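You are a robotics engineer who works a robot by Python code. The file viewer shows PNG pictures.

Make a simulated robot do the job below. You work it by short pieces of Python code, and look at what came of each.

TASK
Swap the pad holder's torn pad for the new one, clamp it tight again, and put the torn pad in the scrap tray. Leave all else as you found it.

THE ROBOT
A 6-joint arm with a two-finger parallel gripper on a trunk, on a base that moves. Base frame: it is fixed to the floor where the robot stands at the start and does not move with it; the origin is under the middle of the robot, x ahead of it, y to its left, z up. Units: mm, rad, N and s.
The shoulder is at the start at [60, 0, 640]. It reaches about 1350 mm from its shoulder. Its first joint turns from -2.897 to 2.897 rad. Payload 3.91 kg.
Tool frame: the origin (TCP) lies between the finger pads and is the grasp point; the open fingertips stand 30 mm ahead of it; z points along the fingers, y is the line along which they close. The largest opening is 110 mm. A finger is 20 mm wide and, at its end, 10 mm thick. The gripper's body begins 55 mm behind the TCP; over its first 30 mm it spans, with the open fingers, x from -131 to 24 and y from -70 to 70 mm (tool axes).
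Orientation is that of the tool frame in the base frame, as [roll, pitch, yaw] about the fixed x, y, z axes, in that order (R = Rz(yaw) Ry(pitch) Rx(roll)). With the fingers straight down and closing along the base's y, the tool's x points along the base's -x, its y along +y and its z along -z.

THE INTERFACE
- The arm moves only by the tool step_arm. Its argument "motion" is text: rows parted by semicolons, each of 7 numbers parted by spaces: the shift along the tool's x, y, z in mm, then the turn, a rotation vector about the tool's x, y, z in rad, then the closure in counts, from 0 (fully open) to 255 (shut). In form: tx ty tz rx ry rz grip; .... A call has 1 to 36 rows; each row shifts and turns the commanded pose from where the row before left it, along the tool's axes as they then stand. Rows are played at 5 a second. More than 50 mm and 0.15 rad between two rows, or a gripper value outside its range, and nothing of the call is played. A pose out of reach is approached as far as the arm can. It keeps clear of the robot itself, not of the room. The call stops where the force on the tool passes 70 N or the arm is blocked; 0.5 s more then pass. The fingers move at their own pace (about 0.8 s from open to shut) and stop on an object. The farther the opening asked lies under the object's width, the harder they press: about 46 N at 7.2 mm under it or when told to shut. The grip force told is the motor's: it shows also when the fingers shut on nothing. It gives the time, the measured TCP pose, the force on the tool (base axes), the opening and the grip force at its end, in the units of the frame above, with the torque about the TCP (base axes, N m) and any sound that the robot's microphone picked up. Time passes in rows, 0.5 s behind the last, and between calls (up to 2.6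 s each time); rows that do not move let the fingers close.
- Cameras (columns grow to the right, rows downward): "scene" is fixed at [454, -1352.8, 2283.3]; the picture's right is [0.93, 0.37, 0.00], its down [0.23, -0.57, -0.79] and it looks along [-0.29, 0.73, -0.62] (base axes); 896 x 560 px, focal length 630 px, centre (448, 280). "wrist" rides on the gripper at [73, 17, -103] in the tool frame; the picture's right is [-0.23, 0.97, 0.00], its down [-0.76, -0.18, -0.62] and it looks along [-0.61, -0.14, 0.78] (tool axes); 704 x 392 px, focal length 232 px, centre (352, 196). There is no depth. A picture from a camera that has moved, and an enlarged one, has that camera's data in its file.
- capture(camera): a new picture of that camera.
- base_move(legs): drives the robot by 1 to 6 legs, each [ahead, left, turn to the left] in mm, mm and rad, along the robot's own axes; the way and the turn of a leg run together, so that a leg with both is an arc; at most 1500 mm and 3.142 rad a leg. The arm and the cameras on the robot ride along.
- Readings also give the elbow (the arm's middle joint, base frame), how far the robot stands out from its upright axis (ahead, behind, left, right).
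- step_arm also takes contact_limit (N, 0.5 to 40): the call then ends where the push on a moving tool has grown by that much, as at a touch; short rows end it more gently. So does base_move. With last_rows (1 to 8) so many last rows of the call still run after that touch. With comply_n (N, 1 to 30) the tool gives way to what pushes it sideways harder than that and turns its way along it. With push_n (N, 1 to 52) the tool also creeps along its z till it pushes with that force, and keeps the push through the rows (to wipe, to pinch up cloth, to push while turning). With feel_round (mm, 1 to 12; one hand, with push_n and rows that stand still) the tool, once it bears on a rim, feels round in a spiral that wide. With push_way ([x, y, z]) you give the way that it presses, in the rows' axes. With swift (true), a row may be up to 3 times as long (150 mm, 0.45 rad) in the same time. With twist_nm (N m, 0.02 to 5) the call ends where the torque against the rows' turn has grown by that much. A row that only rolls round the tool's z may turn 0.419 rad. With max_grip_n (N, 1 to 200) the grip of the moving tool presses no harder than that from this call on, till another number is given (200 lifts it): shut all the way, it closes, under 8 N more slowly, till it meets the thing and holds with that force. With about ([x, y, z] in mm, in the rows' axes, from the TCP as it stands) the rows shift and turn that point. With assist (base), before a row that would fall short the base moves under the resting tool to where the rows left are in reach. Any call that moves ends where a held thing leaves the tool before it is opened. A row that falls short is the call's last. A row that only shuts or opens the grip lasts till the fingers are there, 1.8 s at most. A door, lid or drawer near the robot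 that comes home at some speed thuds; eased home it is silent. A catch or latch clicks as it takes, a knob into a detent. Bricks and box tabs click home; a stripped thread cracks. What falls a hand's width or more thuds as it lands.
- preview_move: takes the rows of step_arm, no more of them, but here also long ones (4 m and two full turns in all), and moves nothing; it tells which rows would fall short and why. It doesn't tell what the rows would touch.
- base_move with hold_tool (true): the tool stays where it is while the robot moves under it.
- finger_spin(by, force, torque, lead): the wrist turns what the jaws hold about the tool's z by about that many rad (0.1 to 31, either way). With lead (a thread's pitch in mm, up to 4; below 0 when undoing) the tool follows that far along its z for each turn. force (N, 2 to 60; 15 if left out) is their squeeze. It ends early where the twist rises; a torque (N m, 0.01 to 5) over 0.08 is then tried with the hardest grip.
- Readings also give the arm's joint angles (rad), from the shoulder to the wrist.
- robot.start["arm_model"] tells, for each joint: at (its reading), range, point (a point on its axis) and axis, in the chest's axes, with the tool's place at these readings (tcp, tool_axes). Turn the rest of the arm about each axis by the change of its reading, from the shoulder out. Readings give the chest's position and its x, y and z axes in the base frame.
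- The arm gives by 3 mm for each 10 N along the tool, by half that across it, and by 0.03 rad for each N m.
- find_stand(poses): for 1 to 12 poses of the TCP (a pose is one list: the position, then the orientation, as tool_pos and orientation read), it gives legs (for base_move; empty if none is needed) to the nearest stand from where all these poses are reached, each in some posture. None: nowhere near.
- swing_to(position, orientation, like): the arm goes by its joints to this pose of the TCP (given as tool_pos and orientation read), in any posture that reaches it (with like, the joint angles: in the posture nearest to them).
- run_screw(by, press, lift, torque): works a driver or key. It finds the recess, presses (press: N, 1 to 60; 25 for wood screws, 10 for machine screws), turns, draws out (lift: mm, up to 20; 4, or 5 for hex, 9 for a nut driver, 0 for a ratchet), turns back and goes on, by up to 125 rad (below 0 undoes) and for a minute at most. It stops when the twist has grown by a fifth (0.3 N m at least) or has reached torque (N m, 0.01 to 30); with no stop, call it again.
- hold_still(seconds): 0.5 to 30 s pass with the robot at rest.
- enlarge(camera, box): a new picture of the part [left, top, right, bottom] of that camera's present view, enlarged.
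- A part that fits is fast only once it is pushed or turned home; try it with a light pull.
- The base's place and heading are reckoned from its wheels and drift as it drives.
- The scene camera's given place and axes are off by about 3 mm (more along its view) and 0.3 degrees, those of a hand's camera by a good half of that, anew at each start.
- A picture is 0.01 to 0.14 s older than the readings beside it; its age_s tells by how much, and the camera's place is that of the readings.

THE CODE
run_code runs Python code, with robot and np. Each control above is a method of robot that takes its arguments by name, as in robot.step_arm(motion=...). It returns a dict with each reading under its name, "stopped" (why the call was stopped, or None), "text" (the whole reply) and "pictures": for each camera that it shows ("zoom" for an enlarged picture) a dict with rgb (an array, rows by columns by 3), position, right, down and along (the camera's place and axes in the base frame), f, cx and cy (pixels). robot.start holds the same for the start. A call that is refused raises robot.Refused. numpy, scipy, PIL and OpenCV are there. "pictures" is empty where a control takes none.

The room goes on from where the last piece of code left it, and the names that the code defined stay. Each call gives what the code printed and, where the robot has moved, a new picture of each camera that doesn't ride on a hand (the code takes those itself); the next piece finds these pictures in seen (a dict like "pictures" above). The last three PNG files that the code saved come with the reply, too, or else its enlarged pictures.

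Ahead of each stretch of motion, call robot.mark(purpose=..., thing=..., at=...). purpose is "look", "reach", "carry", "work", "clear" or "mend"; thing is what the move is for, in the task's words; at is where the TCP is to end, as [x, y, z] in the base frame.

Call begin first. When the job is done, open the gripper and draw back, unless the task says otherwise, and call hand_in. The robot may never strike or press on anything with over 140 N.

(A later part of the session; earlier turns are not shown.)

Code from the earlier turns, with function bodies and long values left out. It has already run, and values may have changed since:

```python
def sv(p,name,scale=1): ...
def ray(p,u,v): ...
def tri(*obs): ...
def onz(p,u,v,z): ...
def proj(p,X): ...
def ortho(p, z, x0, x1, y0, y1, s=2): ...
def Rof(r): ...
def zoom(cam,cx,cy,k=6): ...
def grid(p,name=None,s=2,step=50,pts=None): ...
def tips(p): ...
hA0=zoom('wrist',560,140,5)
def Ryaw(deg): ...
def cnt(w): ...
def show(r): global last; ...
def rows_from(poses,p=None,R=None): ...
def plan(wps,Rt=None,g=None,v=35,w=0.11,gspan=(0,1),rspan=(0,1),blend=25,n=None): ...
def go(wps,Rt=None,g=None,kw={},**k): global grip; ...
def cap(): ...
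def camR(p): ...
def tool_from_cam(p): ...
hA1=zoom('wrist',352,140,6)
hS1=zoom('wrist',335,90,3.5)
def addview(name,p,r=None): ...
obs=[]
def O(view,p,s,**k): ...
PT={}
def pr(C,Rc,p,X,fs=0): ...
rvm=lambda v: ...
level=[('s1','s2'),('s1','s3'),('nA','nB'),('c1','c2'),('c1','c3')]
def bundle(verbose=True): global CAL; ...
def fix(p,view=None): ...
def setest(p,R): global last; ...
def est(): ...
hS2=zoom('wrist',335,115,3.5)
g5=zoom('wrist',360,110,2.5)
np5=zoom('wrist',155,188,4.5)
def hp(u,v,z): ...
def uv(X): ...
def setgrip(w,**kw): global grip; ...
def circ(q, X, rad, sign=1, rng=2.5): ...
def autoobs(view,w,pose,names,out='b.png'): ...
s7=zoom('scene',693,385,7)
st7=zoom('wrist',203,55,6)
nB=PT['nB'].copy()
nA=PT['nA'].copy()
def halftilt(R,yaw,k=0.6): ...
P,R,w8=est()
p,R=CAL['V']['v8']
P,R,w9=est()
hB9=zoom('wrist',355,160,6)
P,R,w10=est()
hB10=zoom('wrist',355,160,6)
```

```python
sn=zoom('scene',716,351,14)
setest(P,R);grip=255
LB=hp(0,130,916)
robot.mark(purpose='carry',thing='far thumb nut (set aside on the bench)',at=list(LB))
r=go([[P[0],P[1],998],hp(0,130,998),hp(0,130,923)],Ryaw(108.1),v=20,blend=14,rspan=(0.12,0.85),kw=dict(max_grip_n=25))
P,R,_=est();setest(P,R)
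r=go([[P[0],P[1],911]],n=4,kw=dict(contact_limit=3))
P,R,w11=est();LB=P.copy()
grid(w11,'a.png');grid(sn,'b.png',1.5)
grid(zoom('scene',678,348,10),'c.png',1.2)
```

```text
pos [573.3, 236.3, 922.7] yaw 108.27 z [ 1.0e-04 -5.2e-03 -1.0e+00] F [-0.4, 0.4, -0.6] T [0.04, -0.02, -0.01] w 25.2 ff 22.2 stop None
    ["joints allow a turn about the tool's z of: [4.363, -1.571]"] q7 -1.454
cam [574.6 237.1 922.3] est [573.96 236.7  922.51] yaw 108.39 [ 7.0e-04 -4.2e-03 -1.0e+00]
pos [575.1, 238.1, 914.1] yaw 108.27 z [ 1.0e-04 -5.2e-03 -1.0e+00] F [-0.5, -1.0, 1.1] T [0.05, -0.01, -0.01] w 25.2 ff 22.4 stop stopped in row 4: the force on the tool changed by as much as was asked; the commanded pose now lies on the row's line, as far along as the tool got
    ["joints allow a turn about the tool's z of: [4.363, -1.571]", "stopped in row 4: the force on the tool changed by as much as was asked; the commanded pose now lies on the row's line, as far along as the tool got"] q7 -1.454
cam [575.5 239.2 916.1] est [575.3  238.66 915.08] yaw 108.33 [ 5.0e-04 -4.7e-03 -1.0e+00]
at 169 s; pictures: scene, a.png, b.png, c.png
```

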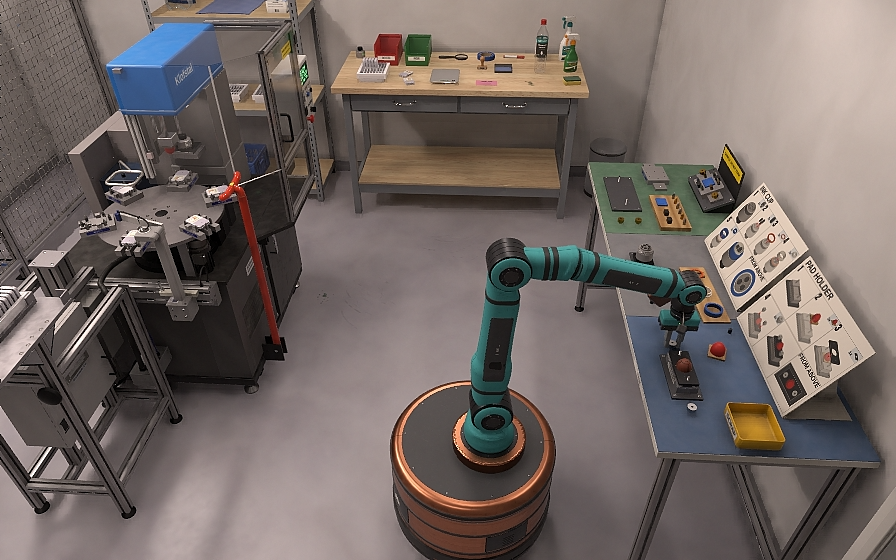

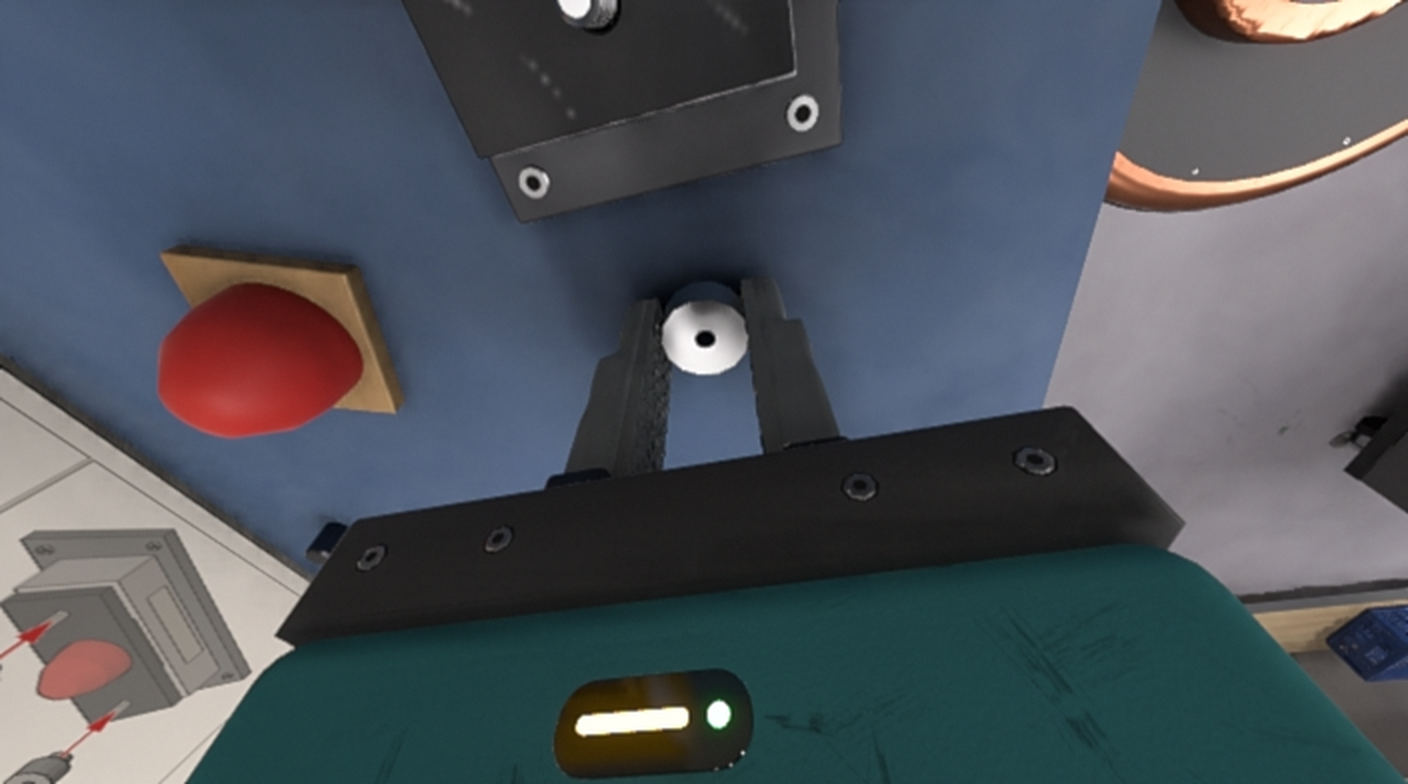

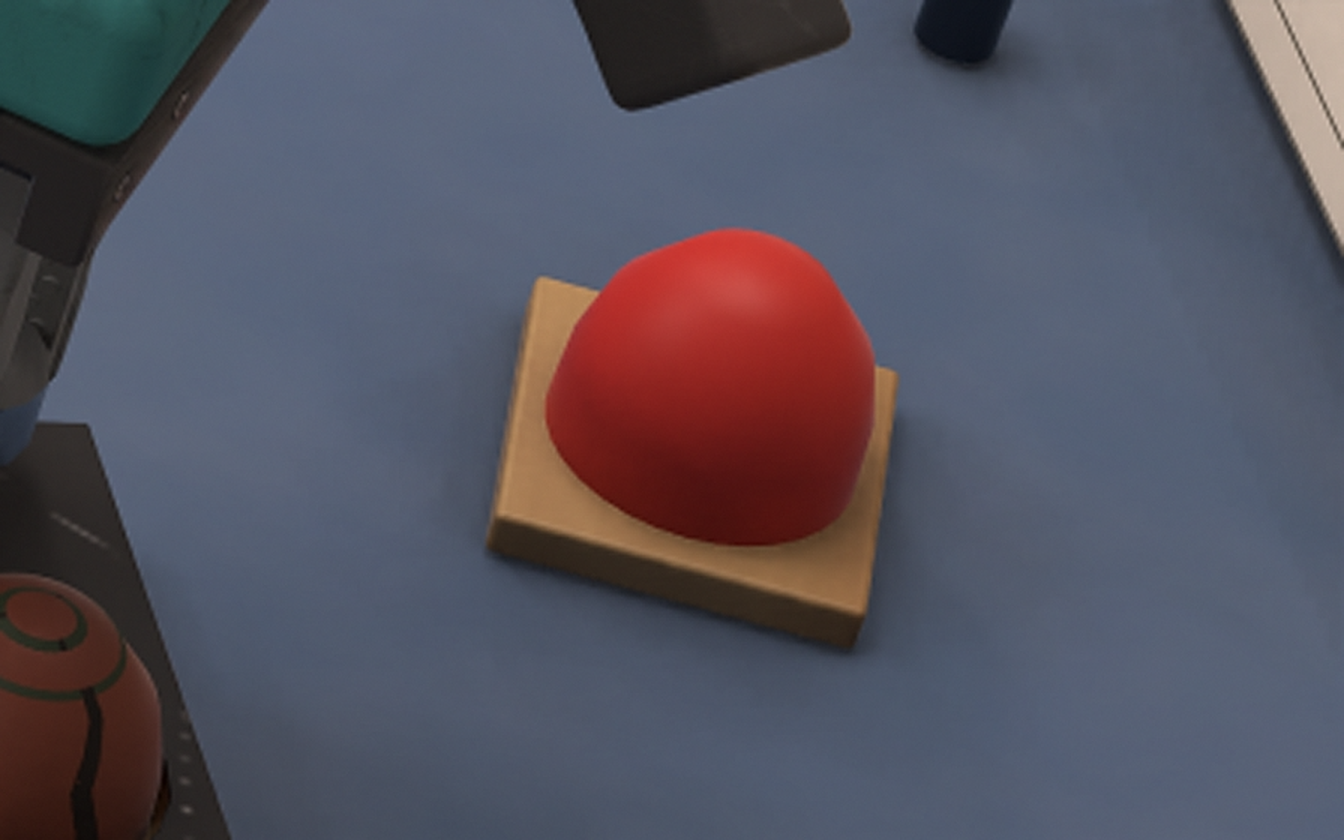

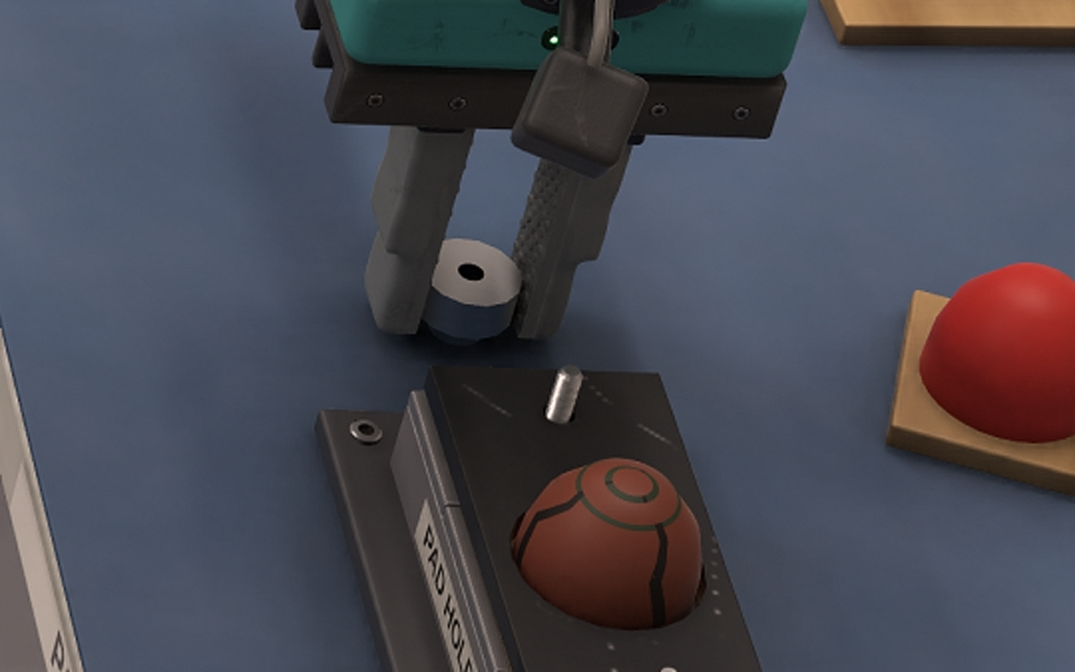

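```python
addview('v11',w11);autoobs('v11',w11,(P,R),['s3','s4'],out=None)
np11=zoom('wrist',140,168,3.6);grid(np11,'a.png')
O('v5',np5,2,pa=(1048,430),pb=(570,116),pc=(362,384),pd=(820,645))
O('sc',sn,1.5,pa=(494,517),pb=(863,615),pc=(899,372),pd=(539,276))
level+= [('pa','pb'),('pa','pc'),('pa','pd')]
O('v0',hA0,2,b1=(403,181));O('v1',hS1,2,b1=(839,335));O('v2',hS2,2,b1=(840,256));O('v5',g5,2,b1=(900,546))
bundle()
nA=PT['nA'].copy();nB=PT['nB'].copy();H=(nA+nB)/2;H[2]=0
d=nB-nA;TH=np.degrees(np.arctan2(-d[0],d[1]));print(TH)
uu=np.array([np.cos(np.radians(TH)),np.sin(np.radians(TH)),0]);vv=np.array([-uu[1],uu[0],0])
for n in PT: print(n,uv(PT[n]))
for a,b in [('pa','pb'),('pd','pc'),('pa','pd'),('pb','pc')]:
    d=PT[b]-PT[a];print(a,b,np.linalg.norm(d).round(2),np.degrees(np.arctan2(d[1],d[0])).round(2))
```

```text
s3 [0.02 0.29 0.  ] r 2.01 frac 1.00 True
s4 [-0.01  0.01  0.  ] r 2.00 frac 1.00 True
cost 91.59958797727693 dof 132 par [-0.35 -0.95  0.22 -1.77 -1.61 -1.16  2.29 -2.61  0.52 -1.59  4.83 -1.86
 -1.24 -1.47 -0.38  0.79 -0.  ] sd [0.38 0.22 0.58 1.09 1.45 1.21 2.87 2.97 3.17 1.33 1.87 1.54 2.06 2.33
 0.12 0.16 0.3 ]
v0 [ 542.52 -152.26 1070.18] -cam [-0.4  -0.26  0.68] -read [ 0.42  0.34 -0.42]
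v1 [ 629.67   62.56 1006.48] -cam [-1.24 -0.27  0.03] -read [0.57 0.36 0.18]
v2 [630.06  63.89 962.89] -cam [-0.44 -0.18 -0.66] -read [ 0.36 -0.21  0.29]
v5 [631.46  64.01 972.04] -cam [-0.08  0.2  -1.13] -read [-0.84  0.51  1.04]
v7 [599.17 162.97 985.83] -cam [-0.38  0.41 -0.56] -read [ 0.97 -0.03  0.53]
v8 [599.02 163.89 960.25] -cam [-0.14 -1.13  0.34] -read [ 0.52  0.39 -0.35]
v9 [599.55 163.47 964.69] -cam [ 1.25 -0.54 -0.62] -read [-0.35  0.97  0.59]
v11 [575.17 238.41 915.1 ] -cam [-0.33 -0.82 -0.96] -read [0.07 0.31 1.  ]
b1 [608.2   38.76 914.24] [0.23 0.26 0.67]
c1 [609.21  40.45 925.43] [0.23 0.27 0.64]
c2 [663.72  58.39 925.41] [0.29 0.3  0.64]
c3 [567.05 169.12 925.44] [0.24 0.44 0.65]
nA [631.64  64.33 945.65] [0.24 0.28 0.63]
nB [599.28 163.28 945.63] [0.23 0.33 0.62]
pa [684.33 234.02 886.41] [0.33 1.19 1.14]
pb [736.07 232.26 886.41] [0.42 1.24 1.15]
pc [738.41 287.63 886.39] [0.46 1.39 1.15]
pd [686.88 289.59 886.42] [0.38 1.35 1.15]
s1 [607.15  26.96 889.66] [0.24 0.24 0.59]
s2 [673.71  48.77 889.7 ] [0.26 0.26 0.6 ]
s3 [557.26 179.16 889.62] [0.22 0.28 0.6 ]
s4 [623.82 200.89 889.66] [0.25 0.31 0.6 ]
tA [631.61  64.31 941.16] [0.25 0.27 0.65]
[]
18.109621120269527
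c1 [-28.74 -67.78 925.43]
c2 [ 28.64 -67.67 925.41]
c3 [-28.82  67.62 925.44]
nA [ -0.   -52.05 945.65]
nB [ -0.    52.05 945.63]
s1 [-34.89 -79.96 889.66]
s2 [ 35.15 -79.92 889.7 ]
s3 [-35.    80.21 889.62]
s4 [ 35.02  80.17 889.66]
tA [-3.0000e-02 -5.2060e+01  9.4116e+02]
b1 [-30.23 -69.07 914.24]
pa [102.83  92.85 886.41]
pb [151.45  75.1  886.41]
pc [170.89 127.   886.39]
pd [122.52 144.88 886.42]
pa pb 51.76 -1.94
pd pc 51.57 -2.18
pa pd 55.63 87.38
pb pc 55.42 87.58
at 169 s; pictures: a.png
```

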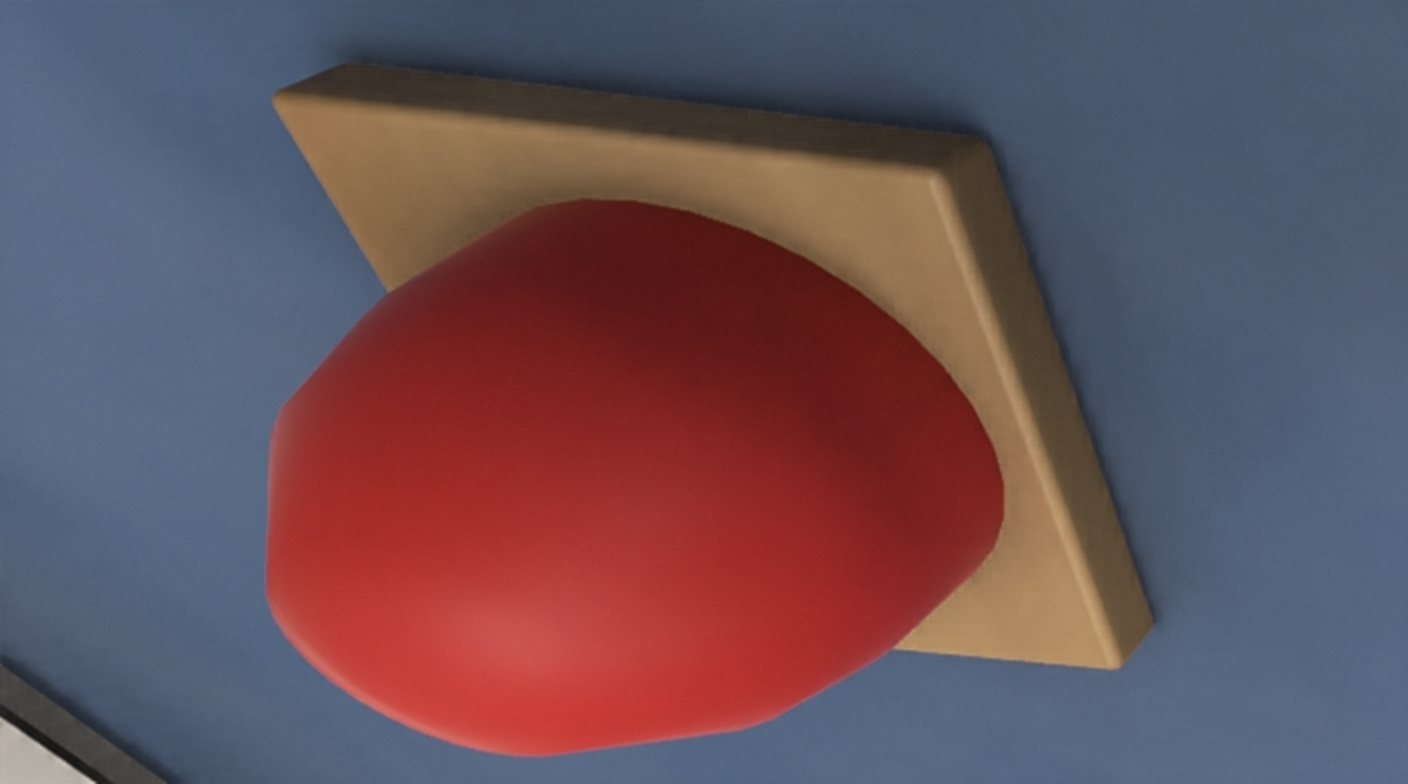

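```python
O('v11',np11,2,pa=(938,176),pb=(271,97),pd=(1120,670))
robot.mark(purpose='clear',thing='far thumb nut',at=[LB[0],LB[1],995])
setgrip(40);setest(*CAL['V']['v11'])
robot.mark(purpose='reach',thing='clamp plate of the pad holder',at=list(hp(0,0,949)))
r=go([[LB[0],LB[1],998],hp(0,0,998),hp(0.3,0,964)],halftilt(CAL['V']['v11'][1],108.2),cnt(74),v=26,blend=25,gspan=(0.15,0.5))
P,R,w12=est();addview('v12',w12)
autoobs('v12',w12,(P,R),['s1','s2'],out=None)
grid(w12,'a.png')
g12=zoom('wrist',335,75,3.4);grid(g12,'b.png',pts=[proj(fix(g12,(P,R)),x) for x in PT.values()])
s12=zoom('scene',684,372,10);grid(s12,'c.png',1.2)
```

```text
pos [575.1, 238.6, 913.7] yaw 108.27 z [ 1.0e-04 -5.2e-03 -1.0e+00] F [-0.4, 0.6, 0.0] T [-0.03, 0.01, 0.0] w 40.0 ff 0.1 stop None
    ['mean force: [0.1, 0.01, 0.48]', "joints allow a turn about the tool's z of: [4.363, -1.571]"] q7 -1.452
pos [614.5, 112.4, 964.9] yaw 108.09 z [ 3.0e-04  1.1e-03 -1.0e+00] F [-0.2, 0.3, 0.0] T [0.03, 0.01, 0.0] w 74.3 ff 0.2 stop None
    ["joints allow a turn about the tool's z of: [4.538, -1.222]"] q7 -1.686
cam [614.3 113.5 965.3] est [614.39 112.95 965.12] yaw 108.10 [ 3.0e-04  1.6e-03 -1.0e+00]
s2 [-0.27  0.59  0.  ] r 2.02 frac 1.00 True
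at 172 s; pictures: scene, a.png, b.png, c.png
```

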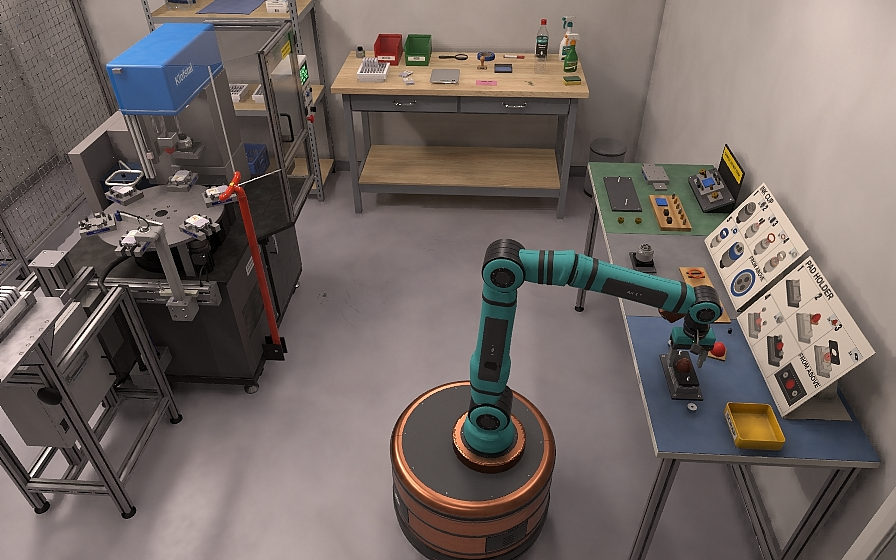

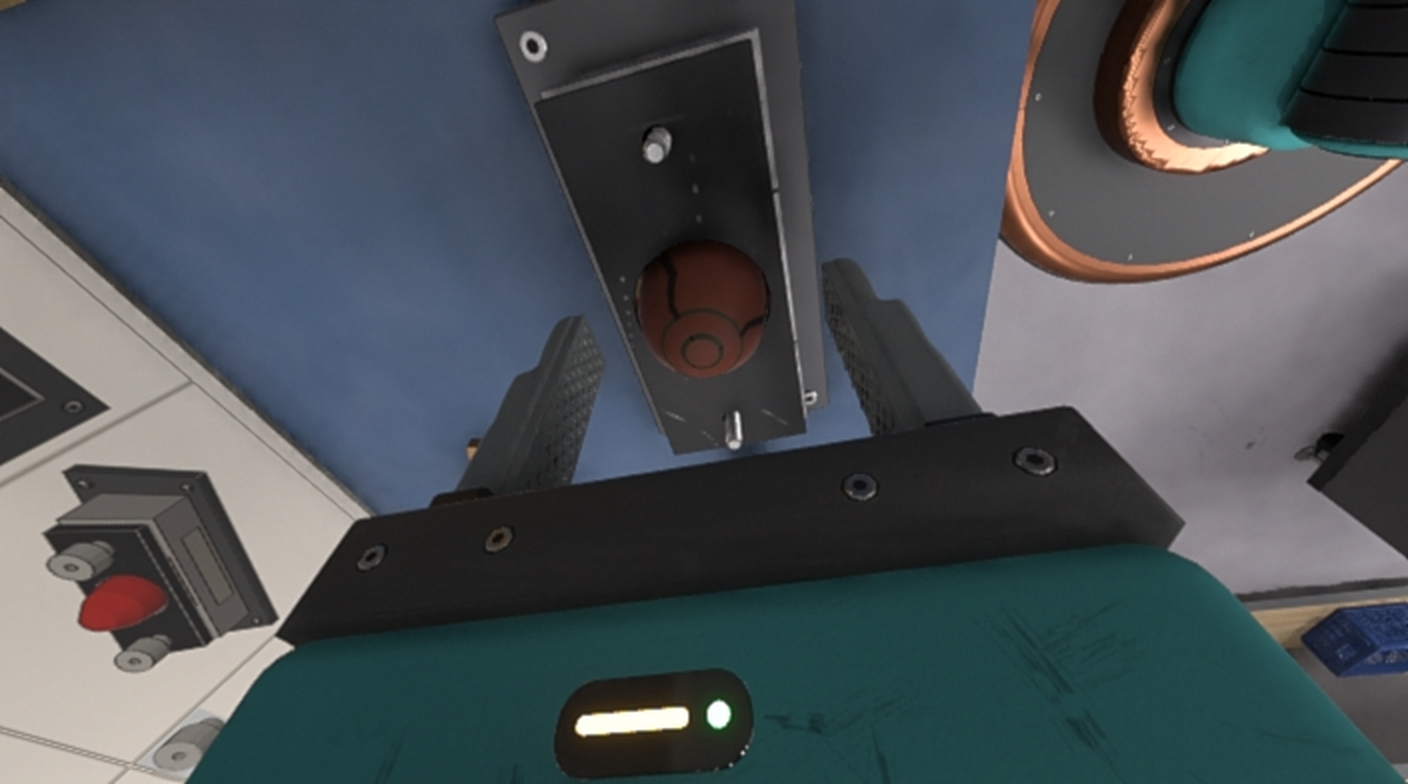

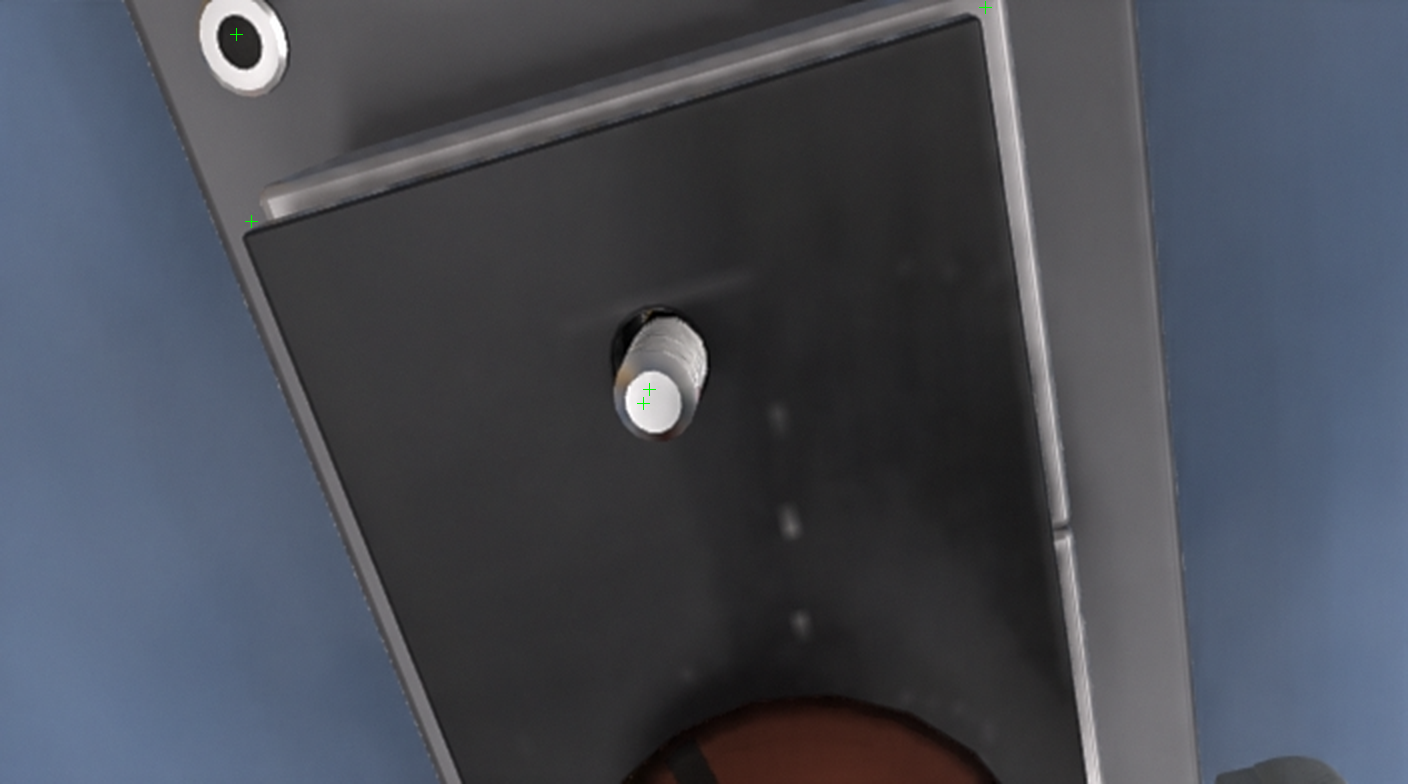

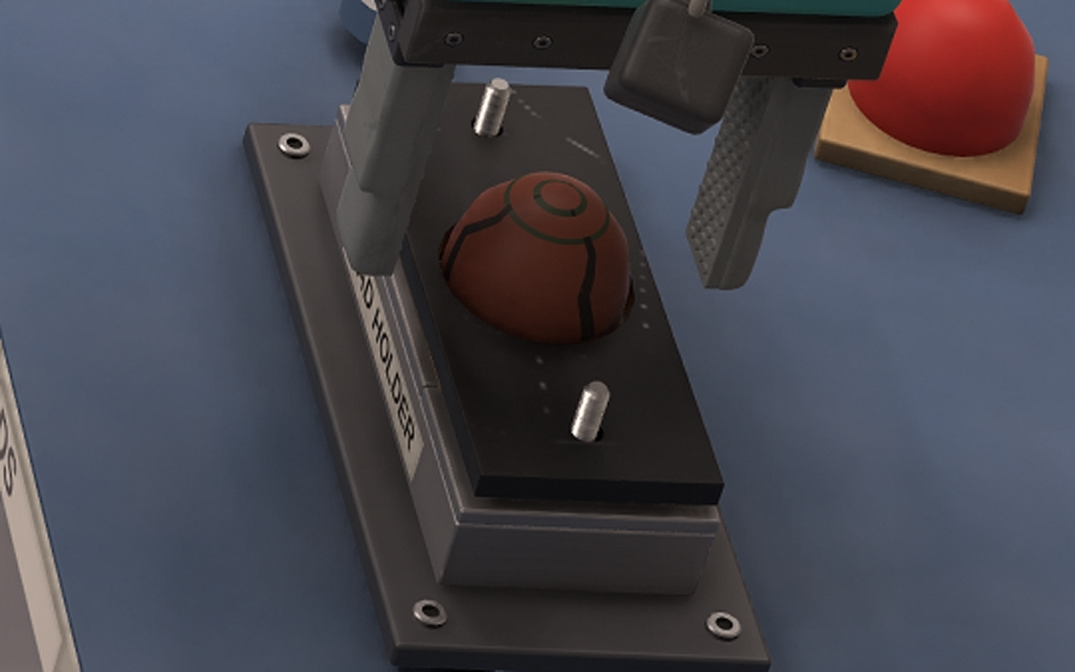

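```python
O('v12',g12,2,tA=(653,402));O('sc',s12,1.2,tB=(499,85))
PT['tB']=PT['nB']-[0,0,4.5];level.append(('tA','tB'))
def studobs(view,w,pose,n):
    u,v=proj(fix(w,pose),PT[n]);z=zoom('wrist',u,v,6);q=fix(z,pose);c,px,rr,fr=circ(q,PT[n],2.1,sign=-1,rng=1.8)
    print(n,(c-PT[n]).round(2),rr,fr);return z,px
z,px=studobs('v12',w12,(P,R),'tB');grid(z,'a.png',pts=[px]);tB12=z
obs_tB=obs.pop();level.pop()
bundle(False)
p,R=CAL['V']['v12'];print(uv(p),R[:,2],uv(onz(fix(g12,'v12'),243/2,236/2,925.4)),uv(onz(fix(g12,'v12'),978/2,17/2,925.4)))
setest(p,R)
r=go([hp(0.4,0,948.6)],None,cnt(67),v=8)
P,R,w13=est();addview('v13',w13);autoobs('v13',w13,(P,R),['s2'],out=None)
g13=zoom('wrist',335,70,3.4);grid(g13,'b.png',pts=[proj(fix(g13,(P,R)),x) for x in PT.values()])
s13=zoom('scene',684,372,12);grid(s13,'c.png',1.4)
print(uv(P))
```

```text
tB [-0.57  1.34  0.  ] 2.073520957263444 1.0
[ -1.22  -1.06 965.  ] [ 3.36544598e-04  1.64567086e-03 -9.99998589e-01] [ 29.73 -67.49 925.4 ] [-28.07 -67.94 925.4 ]
pos [617.1, 113.9, 947.5] yaw 108.15 z [-1.5e-03 -5.0e-04 -1.0e+00] F [-0.4, 0.7, -0.8] T [-0.03, 0.04, 0.02] w 68.2 ff 0.1 stop None
    ["joints allow a turn about the tool's z of: [4.538, -1.222]"] q7 -1.684
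cam [616.8 114.2 947.6] est [616.96 114.06 947.56] yaw 108.16 [-1.5e-03 -1.0e-04 -1.0e+00]
s2 [-0.16 -0.23  0.  ] r 2.00 frac 1.00 True
[ 1.5100e+00 -2.2000e-01  9.4756e+02]
at 173 s; pictures: scene, a.png, b.png, c.png
```

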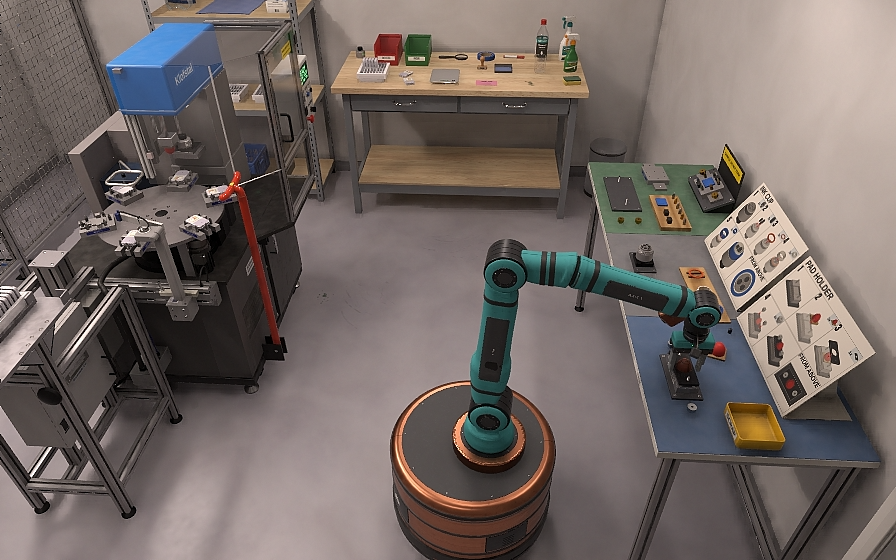

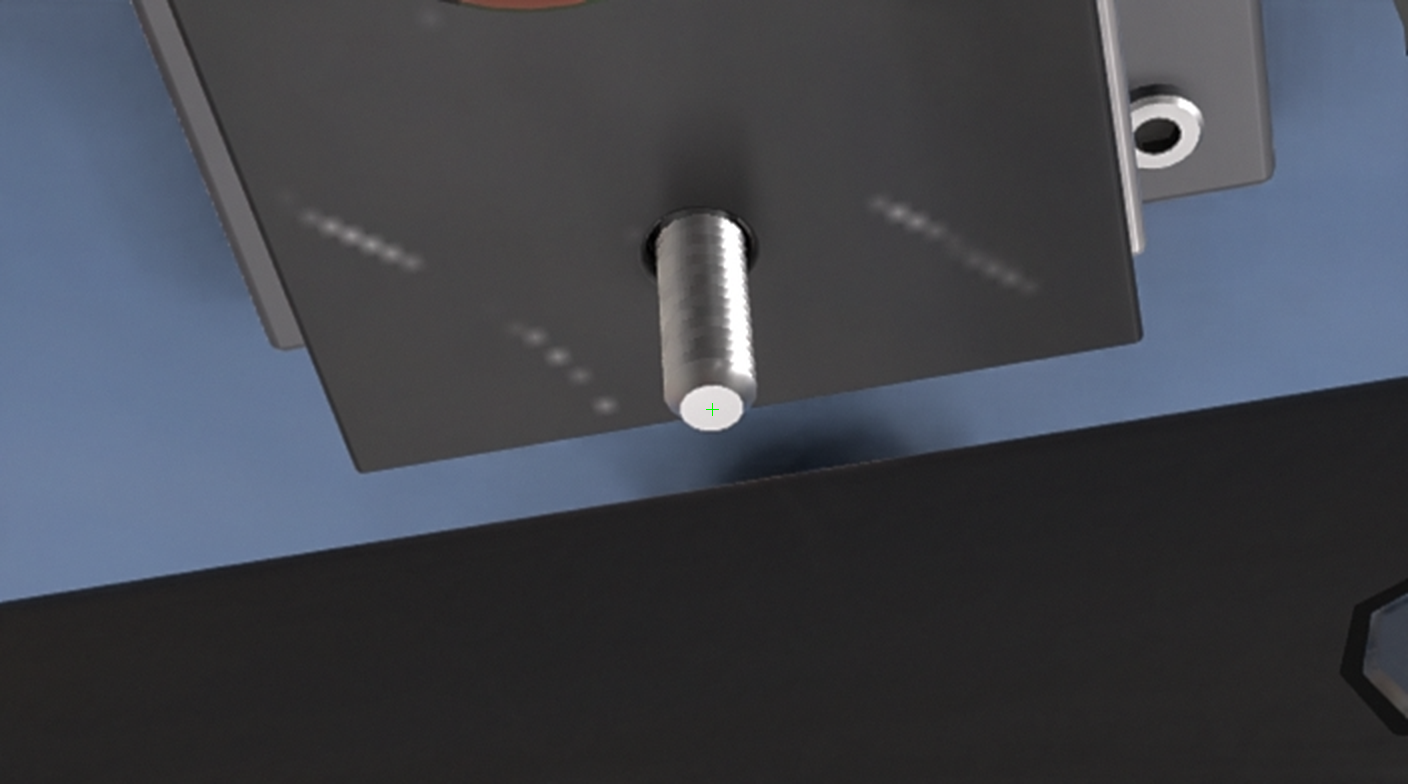

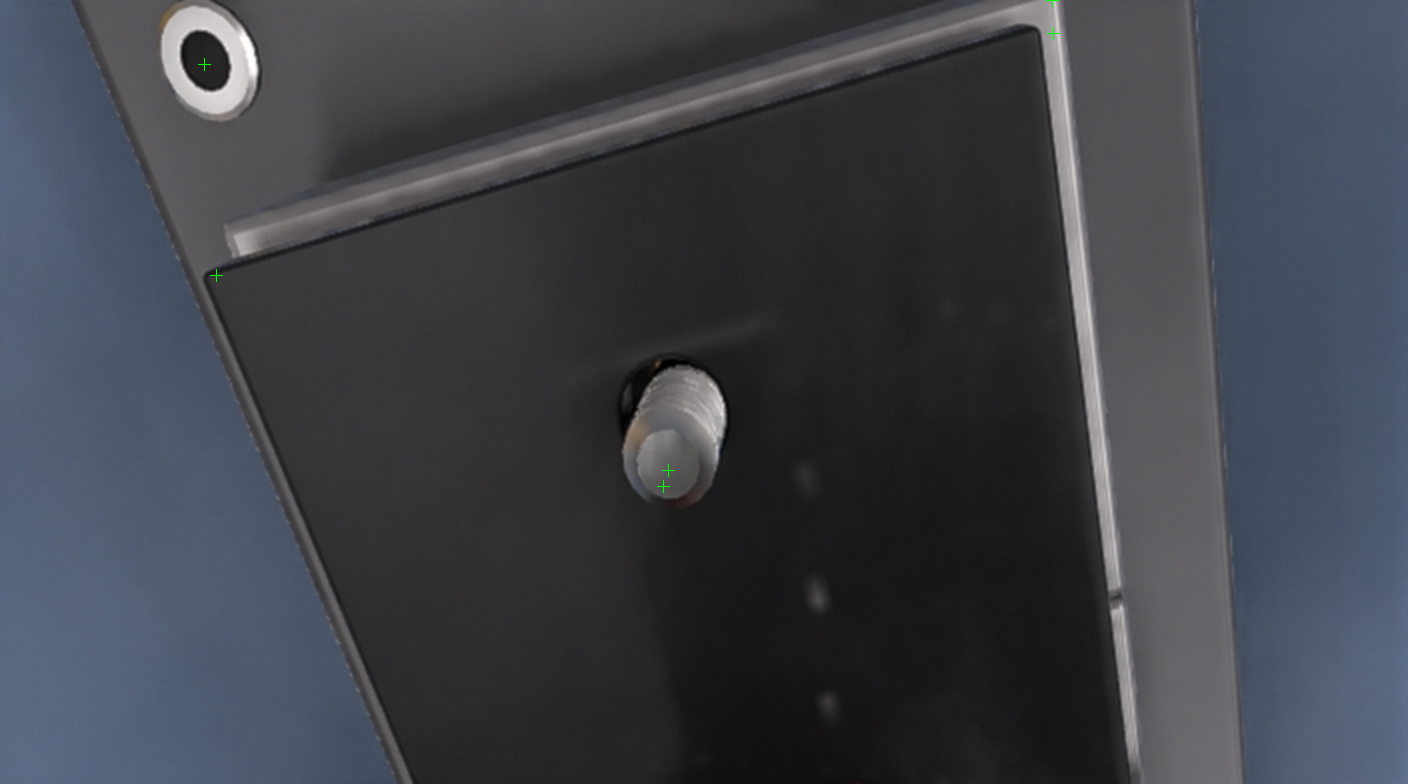

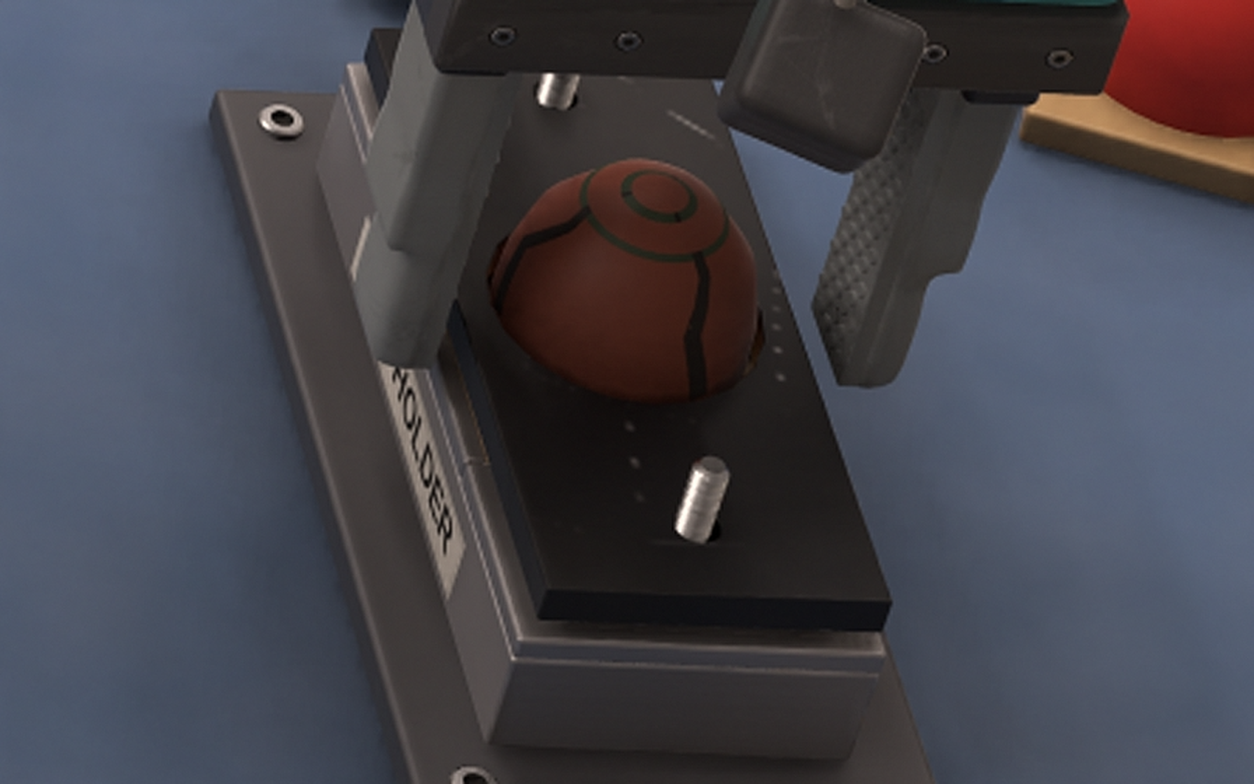

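```python
O('v13',g13,2,tA=(668,463));obs.append(obs_tB);level.append(('tA','tB'));O('v12',tB12,2,tB=(712,408),s3=(1156,135));PT['tB']=PT['nB']-[0,0,4.5]
bundle(False)
p,R=CAL['V']['v13'];print(uv(p))
setest(p,R)
grip=255
r=show(robot.step_arm(motion=rows_from([(hp(0.3,0,948.4),R,cnt(64)),(hp(0.3,0,948.4),R,255)]),max_grip_n=40))
P,R,w14=est();addview('v14',w14);autoobs('v14',w14,(P,R),['s2'],out=None)
g14=zoom('wrist',335,70,3.4);grid(g14,'b.png',pts=[proj(fix(g14,(P,R)),x) for x in PT.values()])
grid(w14,'a.png')
s14=zoom('scene',684,372,12);grid(s14,'c.png',1.4)
print(uv(P))
```

```text
[ 1.6000e+00 -5.0000e-02  9.4775e+02]
pos [615.5, 113.9, 948.7] yaw 108.04 z [ 0.0022  0.0018 -1.    ] F [-0.5, 0.5, -0.3] T [0.02, 0.03, -0.02] w 57.3 ff 36.2 stop None
    ["joints allow a turn about the tool's z of: [4.538, -1.222]"] q7 -1.684
cam [616.  114.1 948.4] est [615.75 114.01 948.54] yaw 108.09 [ 3.7e-03  7.0e-04 -1.0e+00]
s2 [ 0.69 -0.43  0.  ] r 2.01 frac 1.00 True
[3.4000e-01 1.1000e-01 9.4854e+02]
at 174 s; pictures: scene, b.png, a.png, c.png
```

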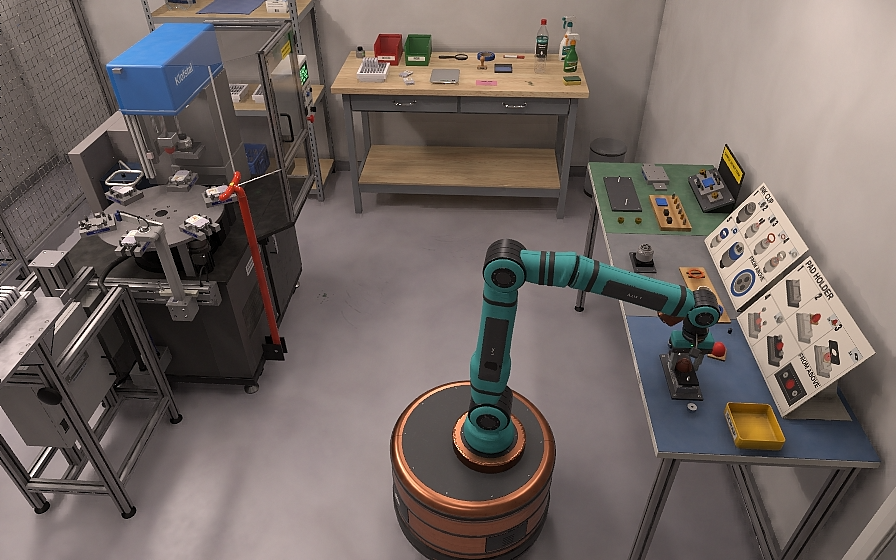

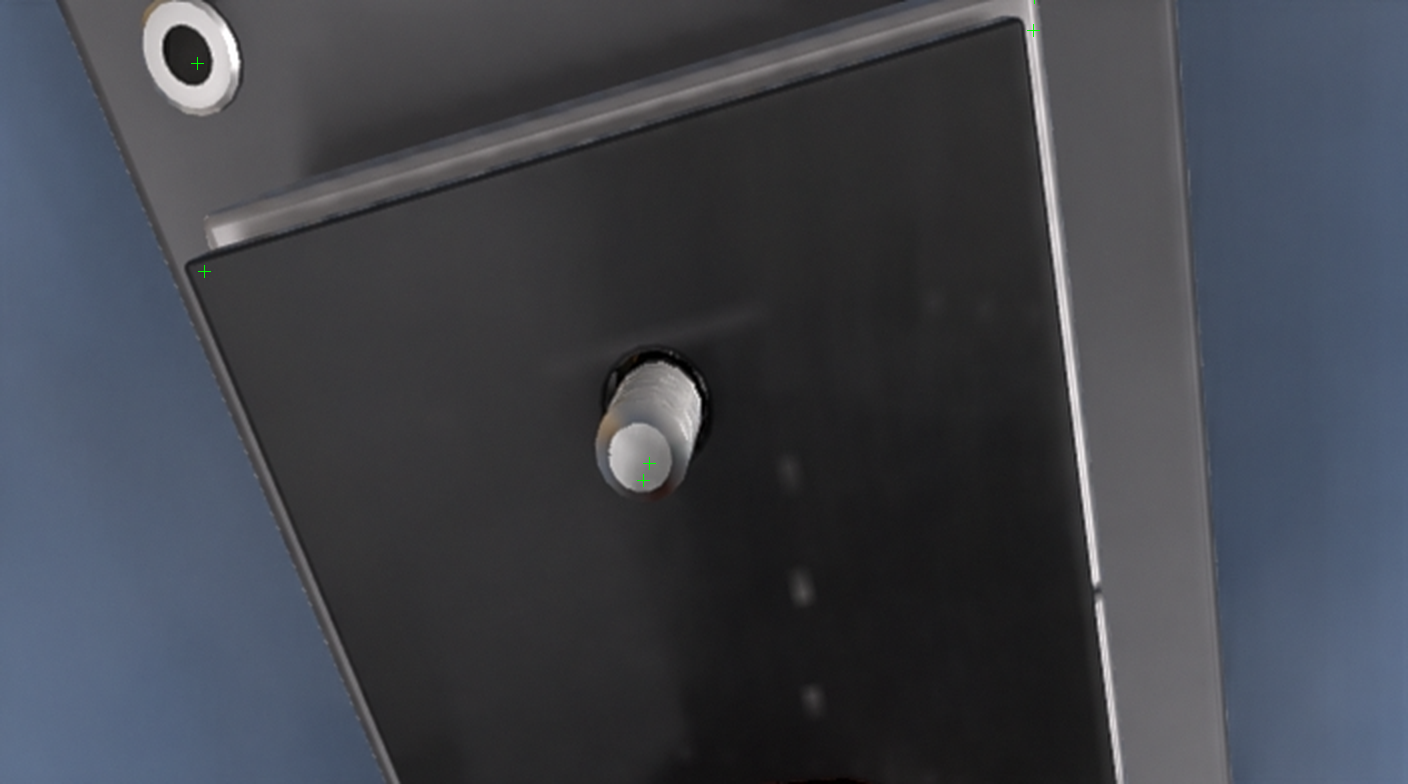

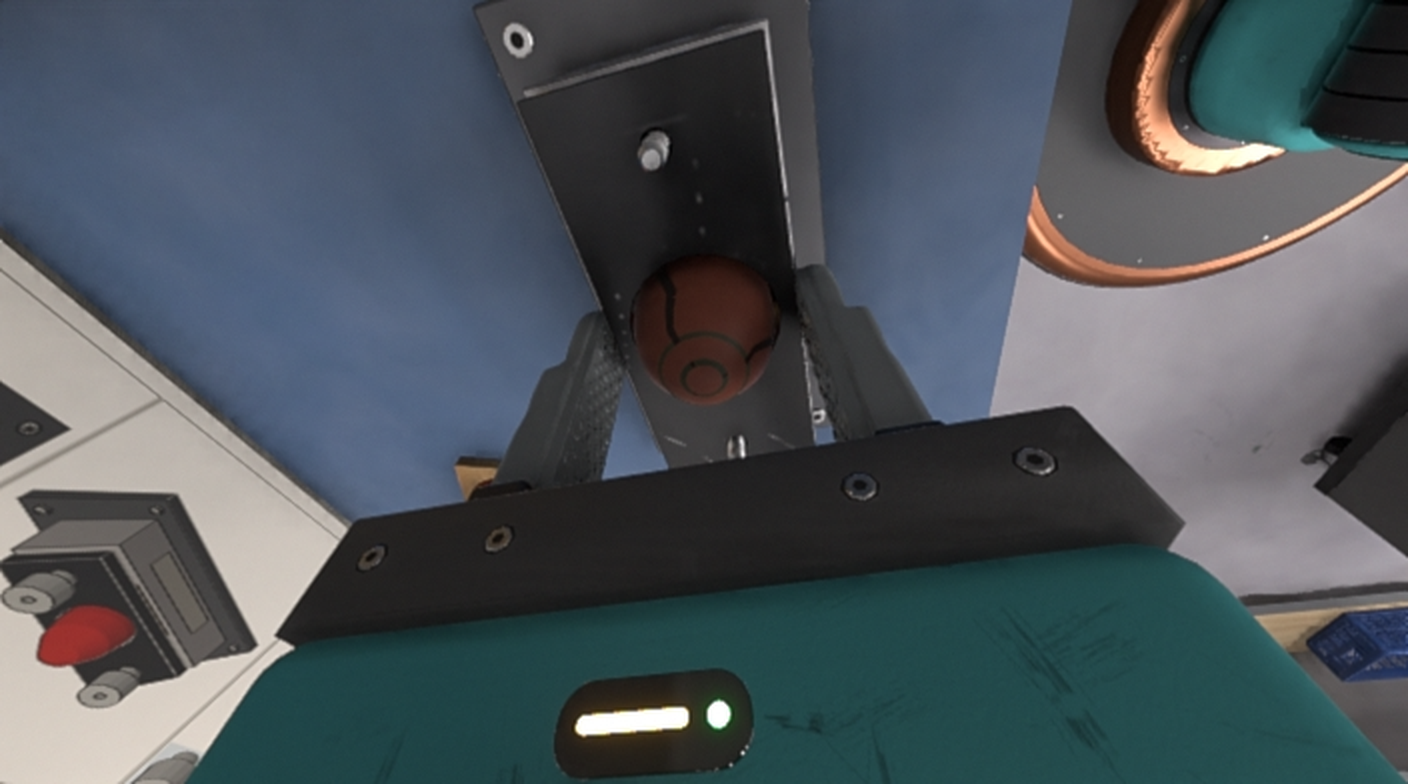

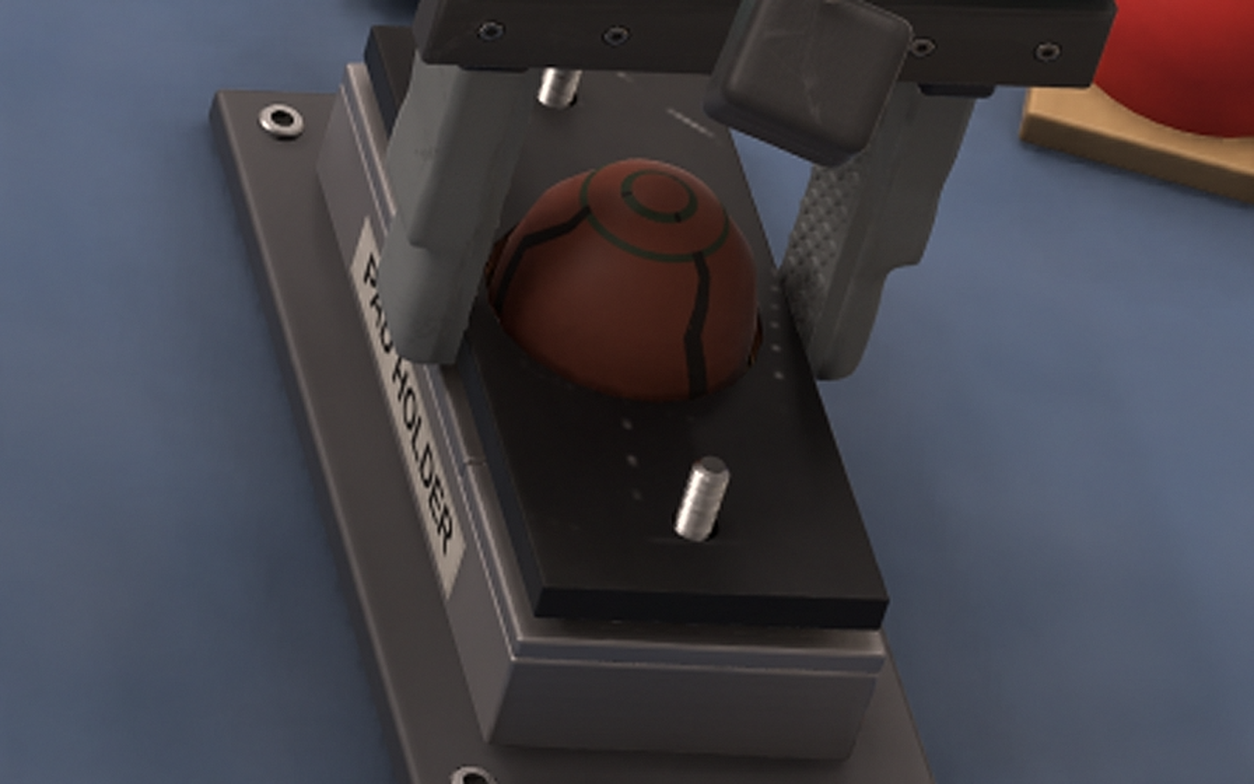

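```python
O('v14',g14,2,tA=(640,457));bundle(False)
p,R=CAL['V']['v14'];print(uv(p));setest(p,R)
LP=hp(112,-15,910)
robot.mark(purpose='carry',thing='clamp plate (set aside on the bench)',at=list(LP))
r=go([[p[0],p[1],1000]],v=8,kw=dict(contact_limit=14))
P,R,w15=est()
grid(w15,'a.png')
g15=zoom('wrist',335,70,3.4);grid(g15,'b.png')
s15=zoom('scene',690,372,8);grid(s15,'c.png',1.4)
```

```text
[-3.0000e-02  6.0000e-01  9.4835e+02]
pos [614.5, 112.6, 998.6] yaw 108.04 z [ 0.0041  0.0024 -1.    ] F [-0.7, 0.4, -1.0] T [0.0, -0.02, 0.02] w 57.3 ff 35.2 stop None
    ["joints allow a turn about the tool's z of: [4.538, -1.222]"] q7 -1.686
cam [ 614.7  114.2 1000.8] est [614.62 113.4  999.7 ] yaw 108.15 [ 0.0034  0.0027 -1.    ]
at 177 s; pictures: scene, a.png, b.png, c.png
```

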